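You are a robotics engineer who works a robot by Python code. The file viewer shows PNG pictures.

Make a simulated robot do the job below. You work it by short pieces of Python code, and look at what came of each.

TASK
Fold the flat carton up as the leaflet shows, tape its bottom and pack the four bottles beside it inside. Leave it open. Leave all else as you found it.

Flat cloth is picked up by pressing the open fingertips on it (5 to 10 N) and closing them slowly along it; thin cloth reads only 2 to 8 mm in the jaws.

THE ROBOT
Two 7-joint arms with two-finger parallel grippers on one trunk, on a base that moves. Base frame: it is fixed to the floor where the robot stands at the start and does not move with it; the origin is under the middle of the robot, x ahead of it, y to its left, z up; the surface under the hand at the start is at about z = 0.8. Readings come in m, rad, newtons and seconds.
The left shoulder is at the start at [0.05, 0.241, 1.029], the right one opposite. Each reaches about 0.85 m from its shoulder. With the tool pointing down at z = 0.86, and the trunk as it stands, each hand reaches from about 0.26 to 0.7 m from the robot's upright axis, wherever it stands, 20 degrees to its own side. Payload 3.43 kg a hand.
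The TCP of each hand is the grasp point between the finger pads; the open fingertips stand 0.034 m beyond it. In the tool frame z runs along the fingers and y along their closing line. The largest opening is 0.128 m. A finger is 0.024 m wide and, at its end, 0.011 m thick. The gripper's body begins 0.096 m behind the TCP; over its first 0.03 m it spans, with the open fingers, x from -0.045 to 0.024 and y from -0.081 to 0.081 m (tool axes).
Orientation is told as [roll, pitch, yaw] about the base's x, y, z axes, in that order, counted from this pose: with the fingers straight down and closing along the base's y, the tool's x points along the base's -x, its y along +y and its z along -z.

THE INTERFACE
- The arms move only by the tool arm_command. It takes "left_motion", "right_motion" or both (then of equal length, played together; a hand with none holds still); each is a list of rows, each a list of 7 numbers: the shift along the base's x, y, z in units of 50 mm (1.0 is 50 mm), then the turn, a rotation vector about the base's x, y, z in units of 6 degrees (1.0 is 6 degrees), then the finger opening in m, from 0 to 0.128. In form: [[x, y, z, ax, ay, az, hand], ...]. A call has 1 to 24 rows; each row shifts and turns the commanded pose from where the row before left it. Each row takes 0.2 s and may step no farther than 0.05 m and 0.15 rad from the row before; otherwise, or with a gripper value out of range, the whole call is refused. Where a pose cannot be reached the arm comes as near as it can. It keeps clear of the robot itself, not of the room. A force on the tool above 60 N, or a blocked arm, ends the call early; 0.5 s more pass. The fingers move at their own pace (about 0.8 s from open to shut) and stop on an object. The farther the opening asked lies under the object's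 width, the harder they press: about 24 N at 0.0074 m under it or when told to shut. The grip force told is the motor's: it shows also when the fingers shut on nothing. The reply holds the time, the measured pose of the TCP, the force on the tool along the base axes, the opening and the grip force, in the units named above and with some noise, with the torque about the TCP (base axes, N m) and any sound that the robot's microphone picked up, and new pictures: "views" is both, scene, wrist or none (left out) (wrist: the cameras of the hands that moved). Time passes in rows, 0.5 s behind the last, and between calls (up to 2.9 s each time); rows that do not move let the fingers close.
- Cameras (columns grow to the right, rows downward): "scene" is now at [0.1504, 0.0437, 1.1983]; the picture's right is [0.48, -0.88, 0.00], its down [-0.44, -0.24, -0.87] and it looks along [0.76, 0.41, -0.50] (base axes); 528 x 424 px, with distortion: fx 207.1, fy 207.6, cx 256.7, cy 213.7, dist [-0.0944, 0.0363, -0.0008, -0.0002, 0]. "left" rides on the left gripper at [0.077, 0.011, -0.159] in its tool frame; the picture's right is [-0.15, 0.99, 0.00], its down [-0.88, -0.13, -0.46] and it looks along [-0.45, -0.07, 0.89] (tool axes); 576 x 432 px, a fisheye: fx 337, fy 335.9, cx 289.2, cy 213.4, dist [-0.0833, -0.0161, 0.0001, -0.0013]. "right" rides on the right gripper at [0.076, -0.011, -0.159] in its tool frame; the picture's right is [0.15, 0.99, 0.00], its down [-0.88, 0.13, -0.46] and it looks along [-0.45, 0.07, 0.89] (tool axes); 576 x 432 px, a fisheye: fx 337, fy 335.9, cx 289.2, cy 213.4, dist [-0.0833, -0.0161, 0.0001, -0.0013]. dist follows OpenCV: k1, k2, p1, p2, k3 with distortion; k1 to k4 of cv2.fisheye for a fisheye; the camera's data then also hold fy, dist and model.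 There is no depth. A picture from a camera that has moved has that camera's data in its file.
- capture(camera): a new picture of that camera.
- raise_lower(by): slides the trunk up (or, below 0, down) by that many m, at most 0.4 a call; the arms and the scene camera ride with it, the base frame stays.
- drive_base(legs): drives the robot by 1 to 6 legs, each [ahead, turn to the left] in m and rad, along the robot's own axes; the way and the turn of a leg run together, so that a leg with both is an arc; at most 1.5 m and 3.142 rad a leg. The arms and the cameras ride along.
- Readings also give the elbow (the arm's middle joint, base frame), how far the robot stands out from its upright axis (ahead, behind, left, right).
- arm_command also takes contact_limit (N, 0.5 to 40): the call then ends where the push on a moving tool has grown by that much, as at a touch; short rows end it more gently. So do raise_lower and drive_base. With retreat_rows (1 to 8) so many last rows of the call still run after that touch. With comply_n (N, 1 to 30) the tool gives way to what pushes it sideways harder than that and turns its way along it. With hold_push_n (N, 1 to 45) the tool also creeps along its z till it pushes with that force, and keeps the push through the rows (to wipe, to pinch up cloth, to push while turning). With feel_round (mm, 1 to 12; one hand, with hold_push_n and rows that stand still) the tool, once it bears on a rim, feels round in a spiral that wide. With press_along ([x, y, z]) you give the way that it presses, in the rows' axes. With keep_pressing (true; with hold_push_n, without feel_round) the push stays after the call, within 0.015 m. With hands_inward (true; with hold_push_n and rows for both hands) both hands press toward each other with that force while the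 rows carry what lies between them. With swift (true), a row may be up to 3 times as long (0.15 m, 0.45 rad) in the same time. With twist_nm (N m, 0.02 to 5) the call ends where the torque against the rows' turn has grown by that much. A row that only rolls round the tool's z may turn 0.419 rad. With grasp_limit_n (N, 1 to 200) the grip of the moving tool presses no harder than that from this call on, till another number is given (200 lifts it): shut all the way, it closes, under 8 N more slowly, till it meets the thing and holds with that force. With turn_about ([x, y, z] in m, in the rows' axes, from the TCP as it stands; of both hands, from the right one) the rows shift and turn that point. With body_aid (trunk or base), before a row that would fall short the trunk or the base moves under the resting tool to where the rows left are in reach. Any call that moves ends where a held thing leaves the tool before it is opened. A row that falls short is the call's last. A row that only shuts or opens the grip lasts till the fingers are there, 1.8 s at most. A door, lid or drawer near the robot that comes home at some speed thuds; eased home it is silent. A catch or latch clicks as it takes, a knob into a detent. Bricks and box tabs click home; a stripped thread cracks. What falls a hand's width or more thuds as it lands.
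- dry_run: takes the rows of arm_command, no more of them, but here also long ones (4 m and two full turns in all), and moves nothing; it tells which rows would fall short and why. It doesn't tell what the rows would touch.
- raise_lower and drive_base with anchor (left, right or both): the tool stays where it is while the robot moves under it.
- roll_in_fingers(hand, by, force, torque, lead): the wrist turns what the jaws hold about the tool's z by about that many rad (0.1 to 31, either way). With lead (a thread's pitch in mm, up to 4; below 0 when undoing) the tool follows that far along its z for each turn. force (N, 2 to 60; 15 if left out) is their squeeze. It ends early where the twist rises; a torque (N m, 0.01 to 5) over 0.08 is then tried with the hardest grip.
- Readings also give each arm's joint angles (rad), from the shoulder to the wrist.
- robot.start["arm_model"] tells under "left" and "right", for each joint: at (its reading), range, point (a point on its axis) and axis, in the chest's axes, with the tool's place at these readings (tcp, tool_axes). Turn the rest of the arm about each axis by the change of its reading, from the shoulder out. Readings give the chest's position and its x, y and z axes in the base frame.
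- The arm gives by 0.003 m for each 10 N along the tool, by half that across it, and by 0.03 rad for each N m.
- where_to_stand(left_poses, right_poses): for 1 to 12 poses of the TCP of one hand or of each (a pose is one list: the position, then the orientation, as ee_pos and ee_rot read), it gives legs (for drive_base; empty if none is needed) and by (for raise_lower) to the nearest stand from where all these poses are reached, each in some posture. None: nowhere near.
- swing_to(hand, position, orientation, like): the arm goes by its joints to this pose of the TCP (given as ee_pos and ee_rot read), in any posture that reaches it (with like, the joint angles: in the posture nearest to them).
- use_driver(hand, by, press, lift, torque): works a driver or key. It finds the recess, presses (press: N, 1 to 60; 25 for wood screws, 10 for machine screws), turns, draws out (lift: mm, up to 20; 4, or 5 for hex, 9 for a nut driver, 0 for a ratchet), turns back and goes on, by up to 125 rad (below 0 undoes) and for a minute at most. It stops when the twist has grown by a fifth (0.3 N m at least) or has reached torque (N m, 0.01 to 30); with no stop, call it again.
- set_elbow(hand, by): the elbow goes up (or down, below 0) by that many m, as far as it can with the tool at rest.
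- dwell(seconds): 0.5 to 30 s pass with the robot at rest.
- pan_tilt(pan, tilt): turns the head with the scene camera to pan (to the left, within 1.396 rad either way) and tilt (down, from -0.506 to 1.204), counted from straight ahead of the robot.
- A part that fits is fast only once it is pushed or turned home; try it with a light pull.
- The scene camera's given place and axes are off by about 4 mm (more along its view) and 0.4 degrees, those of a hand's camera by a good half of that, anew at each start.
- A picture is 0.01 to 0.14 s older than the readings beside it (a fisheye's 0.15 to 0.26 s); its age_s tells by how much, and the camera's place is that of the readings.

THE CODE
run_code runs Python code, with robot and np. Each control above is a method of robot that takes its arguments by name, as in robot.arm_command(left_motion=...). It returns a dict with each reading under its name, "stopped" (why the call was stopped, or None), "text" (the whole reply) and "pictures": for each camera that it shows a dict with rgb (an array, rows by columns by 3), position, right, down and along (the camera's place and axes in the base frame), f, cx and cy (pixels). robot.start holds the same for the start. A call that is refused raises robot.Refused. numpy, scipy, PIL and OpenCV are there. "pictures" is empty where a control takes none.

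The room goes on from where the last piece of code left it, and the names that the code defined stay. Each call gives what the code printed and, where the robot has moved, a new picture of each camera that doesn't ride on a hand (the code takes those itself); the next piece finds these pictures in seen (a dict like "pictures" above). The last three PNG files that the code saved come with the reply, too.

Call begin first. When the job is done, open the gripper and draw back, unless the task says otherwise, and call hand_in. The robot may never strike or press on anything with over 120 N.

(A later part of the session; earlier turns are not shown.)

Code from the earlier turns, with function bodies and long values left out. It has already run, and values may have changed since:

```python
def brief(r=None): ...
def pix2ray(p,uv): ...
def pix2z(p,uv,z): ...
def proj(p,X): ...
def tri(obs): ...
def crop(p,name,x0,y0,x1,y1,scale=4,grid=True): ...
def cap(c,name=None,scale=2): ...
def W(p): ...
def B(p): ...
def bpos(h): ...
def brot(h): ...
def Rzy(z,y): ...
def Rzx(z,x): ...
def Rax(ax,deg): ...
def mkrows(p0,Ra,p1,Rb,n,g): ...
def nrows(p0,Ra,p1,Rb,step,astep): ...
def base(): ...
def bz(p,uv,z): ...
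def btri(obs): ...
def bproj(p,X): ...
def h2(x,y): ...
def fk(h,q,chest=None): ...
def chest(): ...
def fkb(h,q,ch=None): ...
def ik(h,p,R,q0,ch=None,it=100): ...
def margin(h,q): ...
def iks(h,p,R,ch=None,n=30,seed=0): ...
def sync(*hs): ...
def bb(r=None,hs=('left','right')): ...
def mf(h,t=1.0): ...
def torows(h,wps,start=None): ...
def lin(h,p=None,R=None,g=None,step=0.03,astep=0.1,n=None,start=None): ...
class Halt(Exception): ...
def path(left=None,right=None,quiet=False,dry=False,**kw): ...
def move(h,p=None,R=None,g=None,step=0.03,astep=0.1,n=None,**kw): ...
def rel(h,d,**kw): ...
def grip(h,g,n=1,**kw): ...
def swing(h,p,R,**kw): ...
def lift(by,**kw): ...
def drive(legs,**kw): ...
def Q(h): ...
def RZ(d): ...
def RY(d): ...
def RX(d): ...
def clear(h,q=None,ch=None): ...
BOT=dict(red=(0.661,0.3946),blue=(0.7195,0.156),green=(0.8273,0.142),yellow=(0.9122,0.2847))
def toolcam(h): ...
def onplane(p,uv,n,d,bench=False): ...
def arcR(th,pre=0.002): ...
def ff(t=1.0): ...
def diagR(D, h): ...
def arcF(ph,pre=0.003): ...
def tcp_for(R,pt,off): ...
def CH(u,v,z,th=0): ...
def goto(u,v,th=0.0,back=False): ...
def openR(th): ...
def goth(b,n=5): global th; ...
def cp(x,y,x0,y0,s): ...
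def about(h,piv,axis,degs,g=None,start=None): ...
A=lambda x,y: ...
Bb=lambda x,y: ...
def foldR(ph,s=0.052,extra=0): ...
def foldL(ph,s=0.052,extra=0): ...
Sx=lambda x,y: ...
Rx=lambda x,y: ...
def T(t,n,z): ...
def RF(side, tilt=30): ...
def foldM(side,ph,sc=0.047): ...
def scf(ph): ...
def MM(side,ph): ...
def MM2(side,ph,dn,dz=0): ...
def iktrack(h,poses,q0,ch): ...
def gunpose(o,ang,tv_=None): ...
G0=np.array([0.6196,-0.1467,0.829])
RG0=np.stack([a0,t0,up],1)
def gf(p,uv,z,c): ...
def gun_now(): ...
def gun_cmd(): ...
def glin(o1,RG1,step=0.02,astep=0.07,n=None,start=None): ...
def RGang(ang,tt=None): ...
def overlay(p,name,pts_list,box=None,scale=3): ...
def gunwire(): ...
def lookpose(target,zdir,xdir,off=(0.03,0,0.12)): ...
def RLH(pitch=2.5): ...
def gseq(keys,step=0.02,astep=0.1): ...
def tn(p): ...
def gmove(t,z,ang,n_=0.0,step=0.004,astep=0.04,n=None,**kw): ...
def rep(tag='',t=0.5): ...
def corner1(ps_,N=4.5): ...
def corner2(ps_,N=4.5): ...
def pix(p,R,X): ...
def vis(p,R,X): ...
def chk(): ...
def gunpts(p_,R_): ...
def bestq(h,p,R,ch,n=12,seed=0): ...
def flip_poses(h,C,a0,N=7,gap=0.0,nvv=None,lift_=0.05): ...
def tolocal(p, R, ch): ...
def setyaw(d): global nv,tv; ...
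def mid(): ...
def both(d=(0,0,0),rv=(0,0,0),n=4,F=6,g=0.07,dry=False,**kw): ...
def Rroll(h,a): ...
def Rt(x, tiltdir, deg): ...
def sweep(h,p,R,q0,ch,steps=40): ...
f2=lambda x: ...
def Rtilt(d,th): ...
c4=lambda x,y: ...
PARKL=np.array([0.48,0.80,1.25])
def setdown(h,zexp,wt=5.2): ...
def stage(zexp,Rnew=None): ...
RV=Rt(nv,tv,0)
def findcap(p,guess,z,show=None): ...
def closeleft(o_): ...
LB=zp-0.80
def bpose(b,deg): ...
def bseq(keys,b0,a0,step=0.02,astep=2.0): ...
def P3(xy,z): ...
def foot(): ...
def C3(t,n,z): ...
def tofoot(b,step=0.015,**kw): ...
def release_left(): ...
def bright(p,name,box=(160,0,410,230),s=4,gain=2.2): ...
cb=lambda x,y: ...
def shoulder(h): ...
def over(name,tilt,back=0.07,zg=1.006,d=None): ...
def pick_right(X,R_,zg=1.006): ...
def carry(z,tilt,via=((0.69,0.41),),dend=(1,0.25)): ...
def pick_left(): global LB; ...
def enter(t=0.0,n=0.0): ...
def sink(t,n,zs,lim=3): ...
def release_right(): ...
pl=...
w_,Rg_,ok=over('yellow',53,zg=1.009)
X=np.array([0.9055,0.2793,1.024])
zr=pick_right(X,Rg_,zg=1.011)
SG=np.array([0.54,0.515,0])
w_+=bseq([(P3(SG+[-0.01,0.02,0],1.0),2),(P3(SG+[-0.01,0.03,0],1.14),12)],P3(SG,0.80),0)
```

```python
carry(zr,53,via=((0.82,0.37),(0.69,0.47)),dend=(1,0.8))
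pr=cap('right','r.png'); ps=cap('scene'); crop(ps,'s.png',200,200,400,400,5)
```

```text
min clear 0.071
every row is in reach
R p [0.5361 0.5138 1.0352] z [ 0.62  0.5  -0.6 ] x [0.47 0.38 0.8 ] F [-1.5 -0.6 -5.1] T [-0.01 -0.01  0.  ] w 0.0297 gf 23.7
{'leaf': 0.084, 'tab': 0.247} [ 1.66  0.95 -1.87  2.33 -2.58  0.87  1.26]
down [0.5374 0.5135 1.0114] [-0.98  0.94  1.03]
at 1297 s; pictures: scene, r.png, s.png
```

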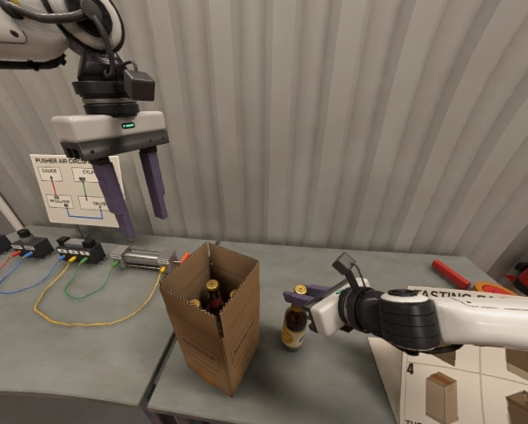

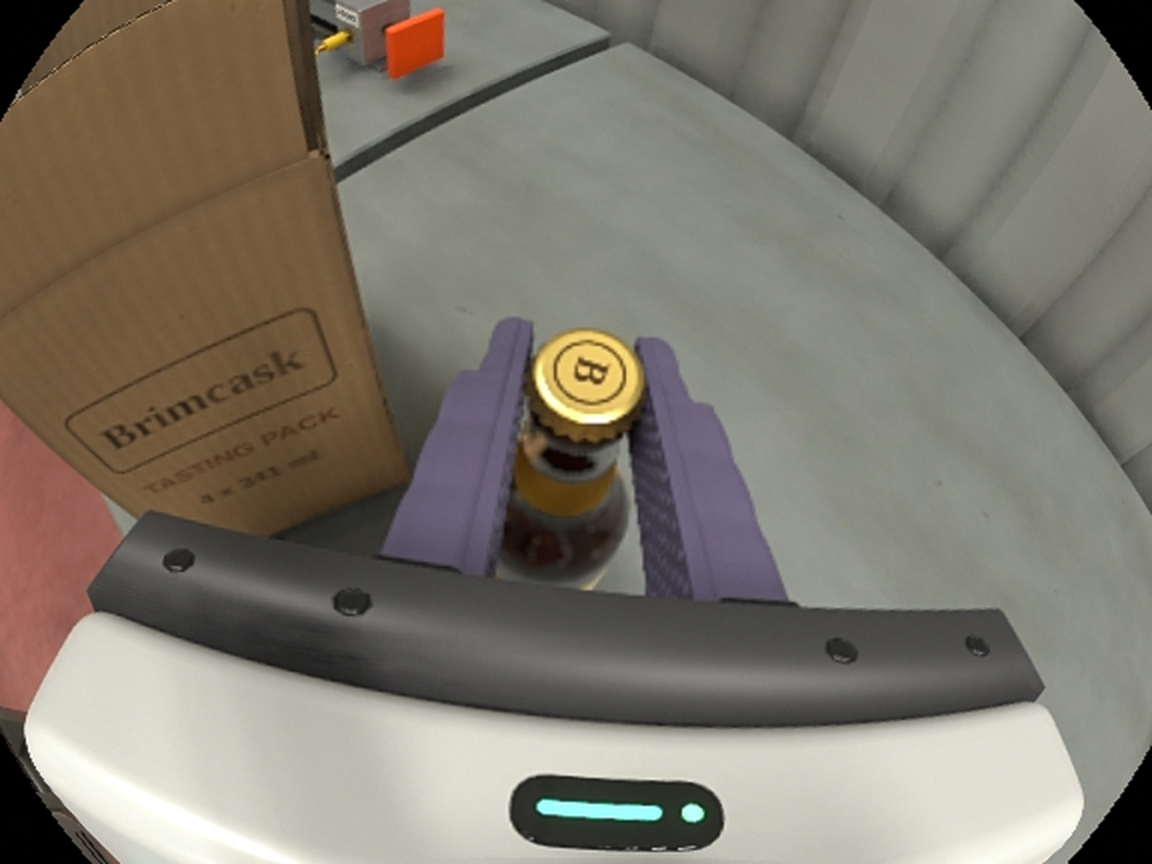

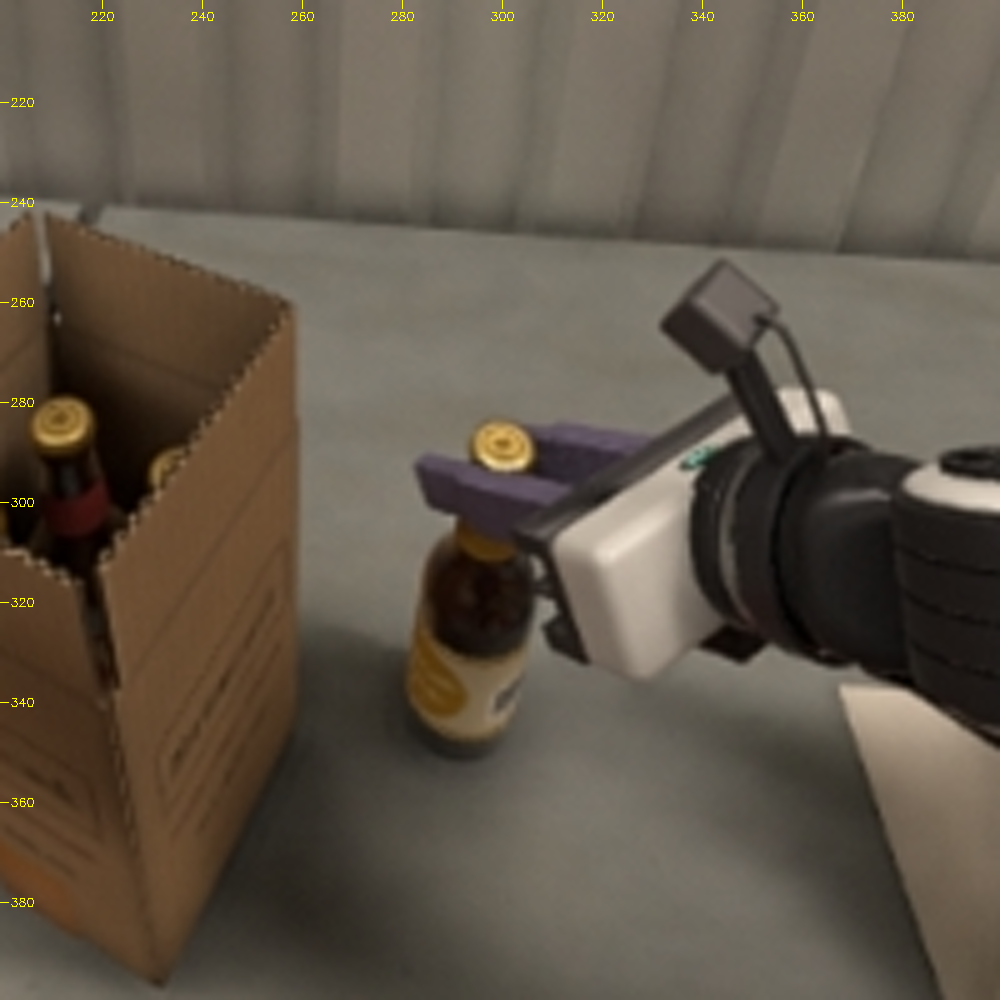

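```python
rel('right',(0,0,0.0004),n=1,quiet=True); release_right()
pick_left(); print(Q('left').round(2))
```

```text
every row is in reach
R p [0.6561 0.2174 1.2027] z [ 0.5  -0.05 -0.87] x [ 0.86 -0.09  0.5 ] F [0.1 0.1 0.4] T [-0.01 -0.01 -0.02] w 0.0599 gf 0.1
cap px [288.  167.6] r 18.0 exp 20.5 [0.5383 0.5174 1.021 ]
cap px [282.2 202.9] r 23.1 exp 27.3 [0.5384 0.5188 1.021 ]
[-0.0019 -0.004   0.0038]
L p [0.5394 0.5195 1.0257] z [-0.  0. -1.] x [-0.34 -0.94  0.  ] F [ 1.  -0.7  0.8] T [-0.01 -0.    0.04] w 0.0308 gf 23.4
(array([ 0.69, -0.6 ,  0.22]), array([-0.05, -0.22,  0.09]))
L p [0.5394 0.5185 1.0553] z [-0.  0. -1.] x [-0.34 -0.94 -0.  ] F [ 0.1 -0.4 -5.8] T [0.05 0.01 0.02] w 0.0308 gf 22.4
(array([ 0.15,  0.09, -5.58]), array([-0.06,  0.11,  0.28]))
LB 0.2257
cap px [290.2 198.1] r 23.0 exp 27.4 [0.5366 0.517  1.0502]
held cap [0.0026 0.0022 0.0047]
[ 1.94 -0.21 -1.96  1.01 -1.01  1.4  -0.95]
at 1320 s; pictures: scene, l0.png, l.png
```

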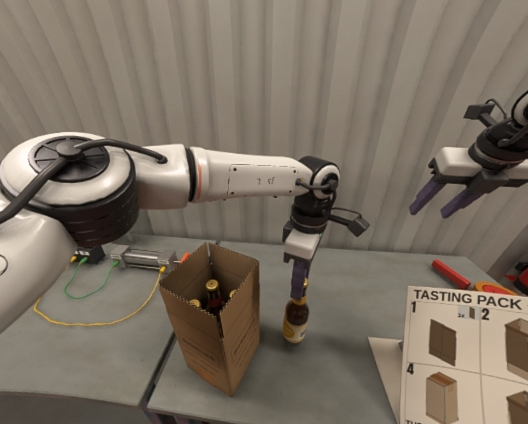

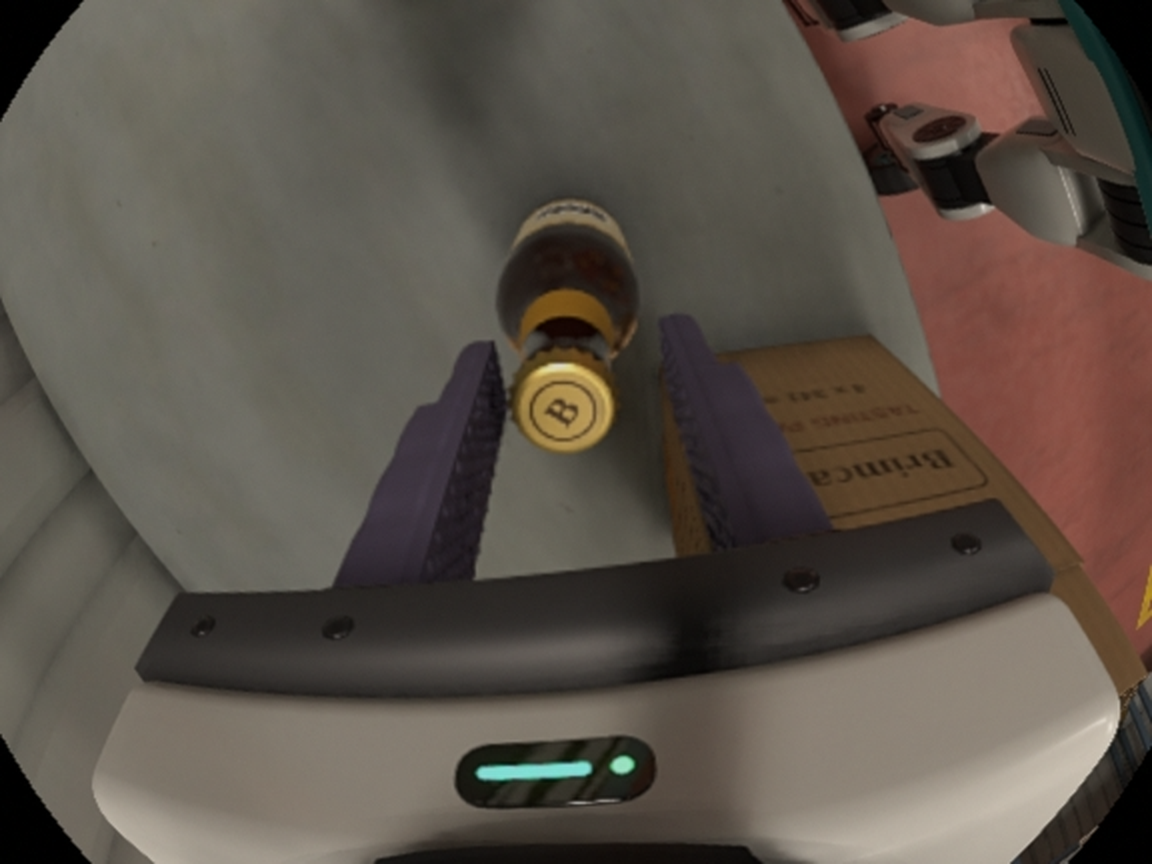

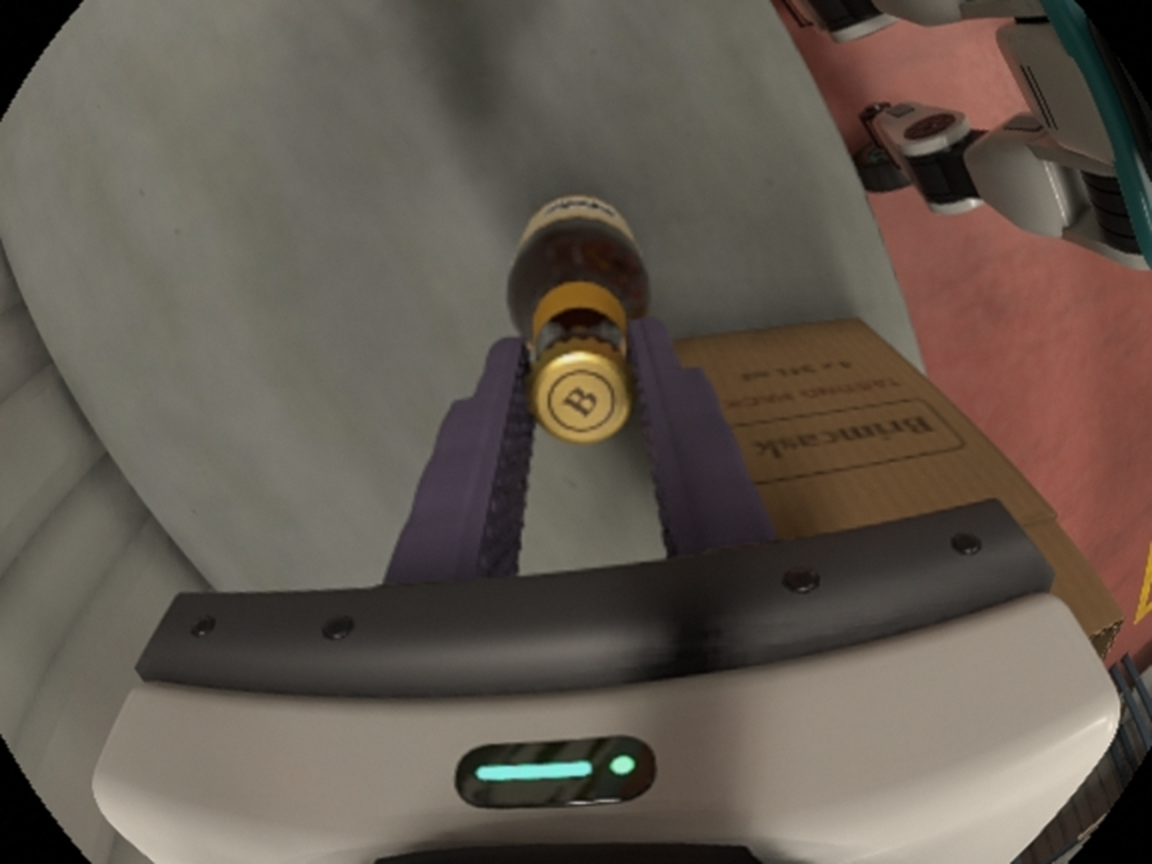

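```python
enter(0.003,0.005)
tofoot(C3(0.028,0.028,1.048),step=0.008,quiet=True)
ok=sink(0.0325,0.0295,(1.01,0.96,0.935))
pl=cap('left'); bright(pl,'l.png',(100,40,380,300),4,1.6)
```

```text
every row is in reach
[0.5258 0.5435 1.1405] 0.0308 [ 2.46 -0.05 -1.7   0.92 -0.86  1.78 -1.01]
L p [0.4755 0.6938 1.2844] z [-0.  0. -1.] x [-0.34 -0.94 -0.  ] F [-0.6 -0.1 -5.2] T [-0.02  0.02  0.02] w 0.0308 gf 22.5
foot [ 0.0048  0.0063 -0.0573]
[ 0.0336  0.0286 -0.1055] 1.0105 [ 0.2 -0.2 -4.9]
[ 0.0312  0.0292 -0.1543] 0.9617 [ 0.2 -0.2 -5.7]
[ 0.033   0.0312 -0.1801] 0.9359 [-0.2 -0.6 -5.5]
at 1340 s; pictures: scene, l.png
```

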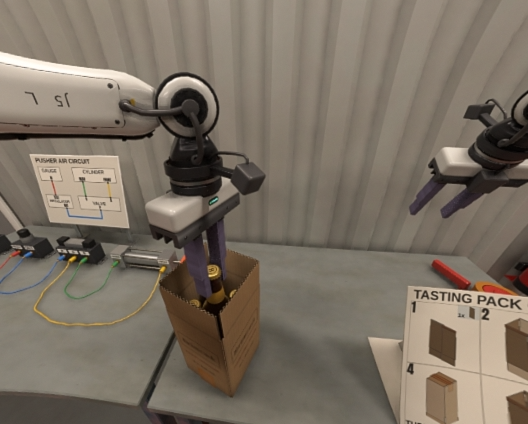

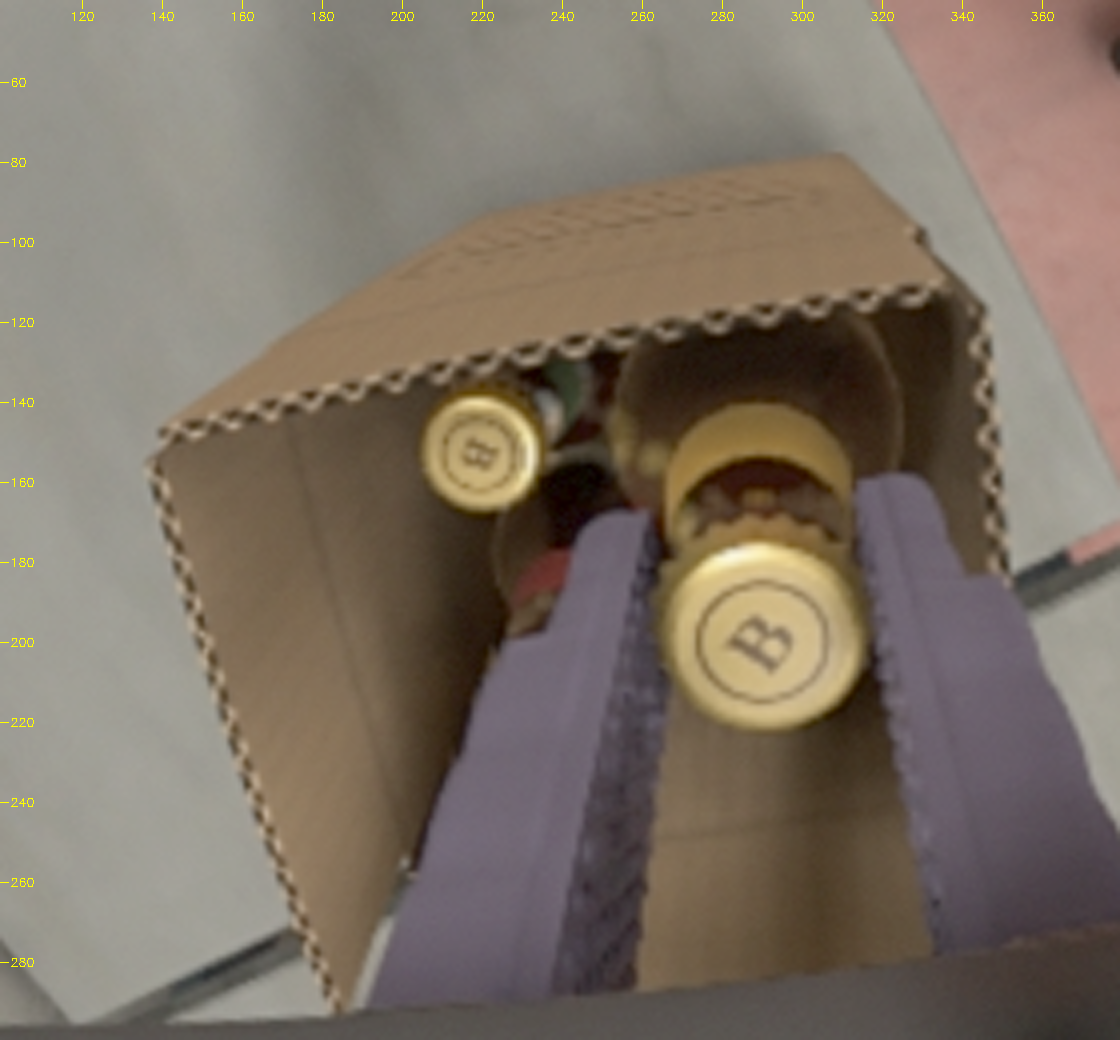

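```python
ok=sink(0.0325,0.030,(0.91,0.88,0.85,0.822))
if ok:
    e_=C3(0.0325,0.030,0)-foot(); e_[2]=0; rel('left',e_*0.8,n=1,quiet=True)
    setdown('left',0.808+LB); print(tn(foot()),foot())
    if foot()[2]<0.812: pl=release_left(); bright(pl,'l.png',gain=1.6)
```

```text
[ 0.0333  0.0297 -0.205 ] 0.911 [-0.2 -0.2 -5.5]
[ 0.0332  0.0302 -0.2333] 0.8827 [-0.3 -0.2 -5.6]
[ 0.0323  0.0303 -0.2649] 0.8511 [-0.2 -0.3 -5.5]
[ 0.0333  0.0302 -0.2921] 0.8239 [ 0.1 -0.2 -5.5]
down [0.4433 0.6806 1.0331] [ 1.   -0.23 -0.43]
[ 0.0299  0.03   -0.3086] [0.4438 0.6806 0.8074]
L p [0.4431 0.6806 1.0332] z [ 0.01  0.   -1.  ] x [-0.34 -0.94 -0.  ] F [-0.2 -0.3  0.8] T [ 0.01 -0.01 -0.01] w 0.0361 gf 0.1
L p [0.4943 0.7416 1.1906] z [-0. -0. -1.] x [-0.34 -0.94  0.  ] F [0.5 0.5 0.6] T [ 0.02 -0.    0.  ] w 0.0898 gf 0.0
at 1365 s; pictures: scene, l.png
```

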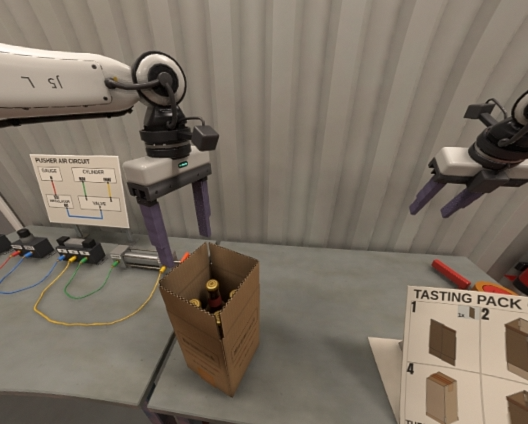

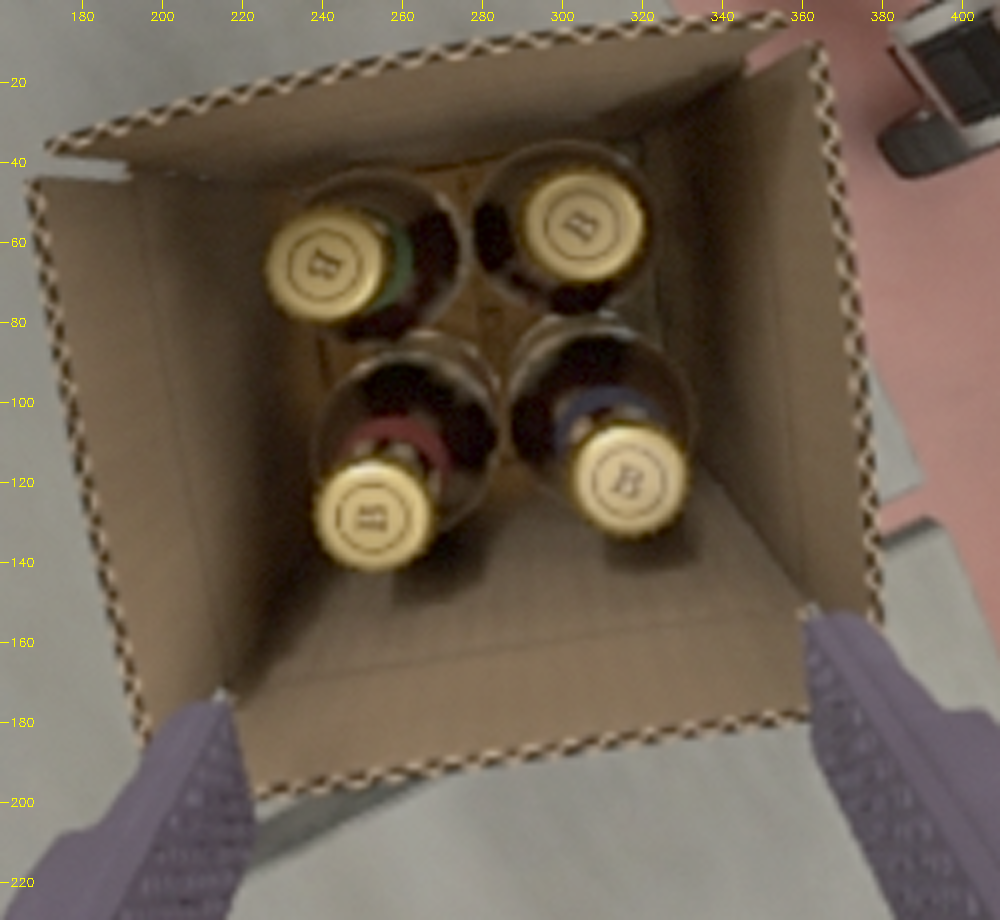

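```python
move('left',PARKL,RV,0.1,quiet=True)
move('right',[0.66,0.12,1.20],Rtilt([1,-0.6],35),0.1); robot.dwell(seconds=0.5)
pr=cap('right')
th_=np.linspace(0,2*np.pi,33)
L_=[G0+np.stack([0.12+0.054*np.cos(th_),0.054*np.sin(th_),0*th_+0.024],1)@RG0.T, G0+np.stack([0.012*np.cos(th_),0.012*np.sin(th_),0*th_+0.026],1)@RG0.T]
overlay(pr,'r.png',L_,(0,0,576,432),2)
move('right',[0.60,0.25,1.24],Rtilt([1,-0.1],35),0.1,quiet=True)
drive([[-0.30,0]])
ps=cap('scene')
L_=[np.array([[0.383,-0.122,0.81],[0.383,0.293,0.81],[0.532,0.293,1.07],[0.532,-0.122,1.07],[0.383,-0.122,0.81]])]
overlay(ps,'s.png',L_,(160,150,480,340),3.5)
```

```text
R p [0.6564 0.1177 1.2011] z [ 0.49 -0.29 -0.82] x [ 0.7  -0.42  0.58] F [ 1.1 -0.6  0.3] T [0.02 0.01 0.02] w 0.0998 gf 0.0
base [-0.2596  0.5157  0.1253] None
at 1372 s; pictures: scene, r.png, s.png
```

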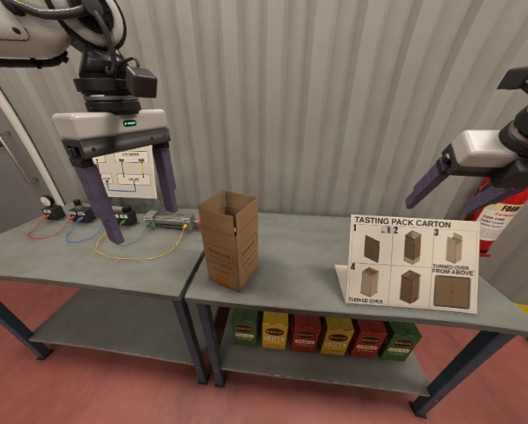

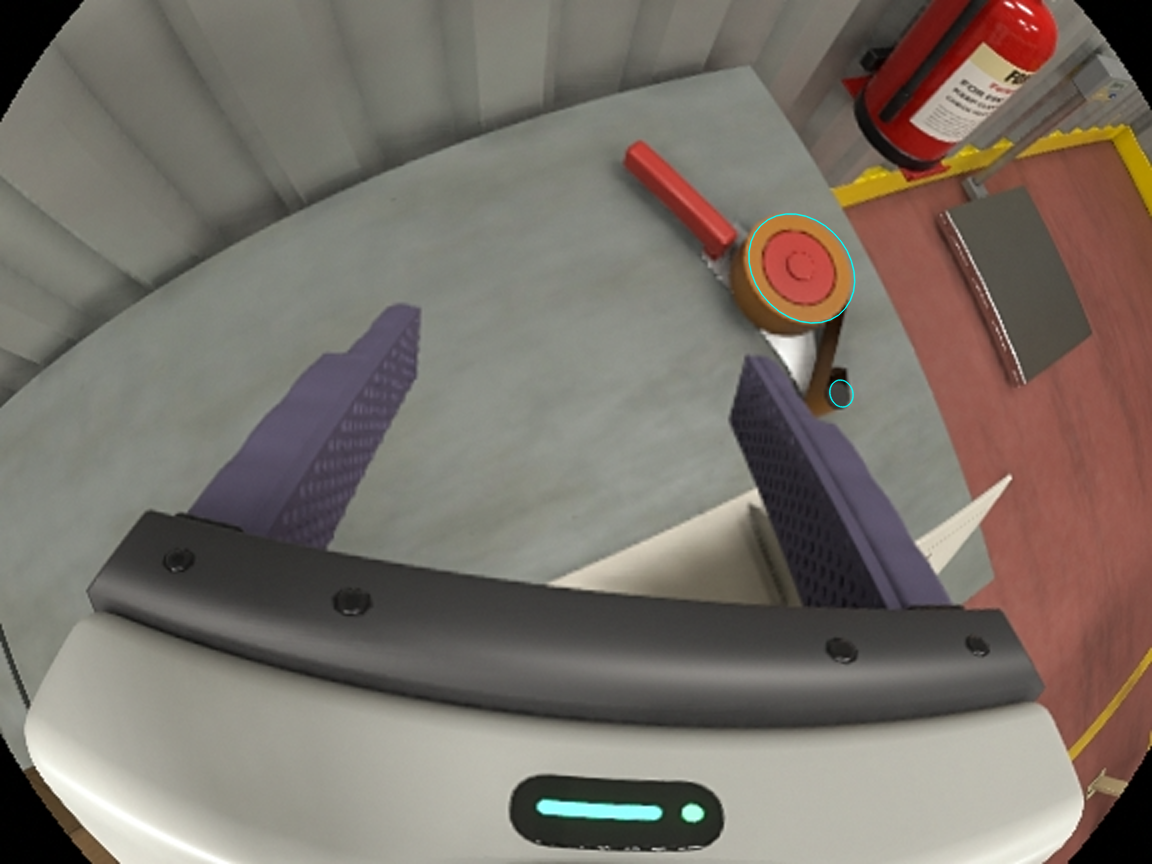

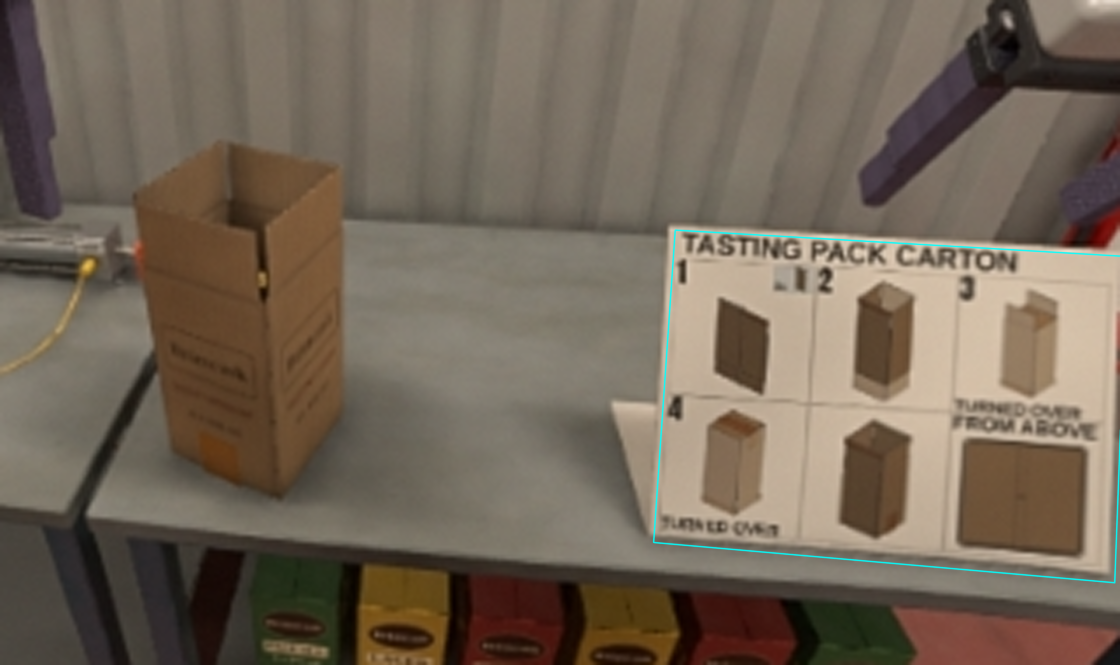

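Request:
hand_in()

```text
Handed in.
```

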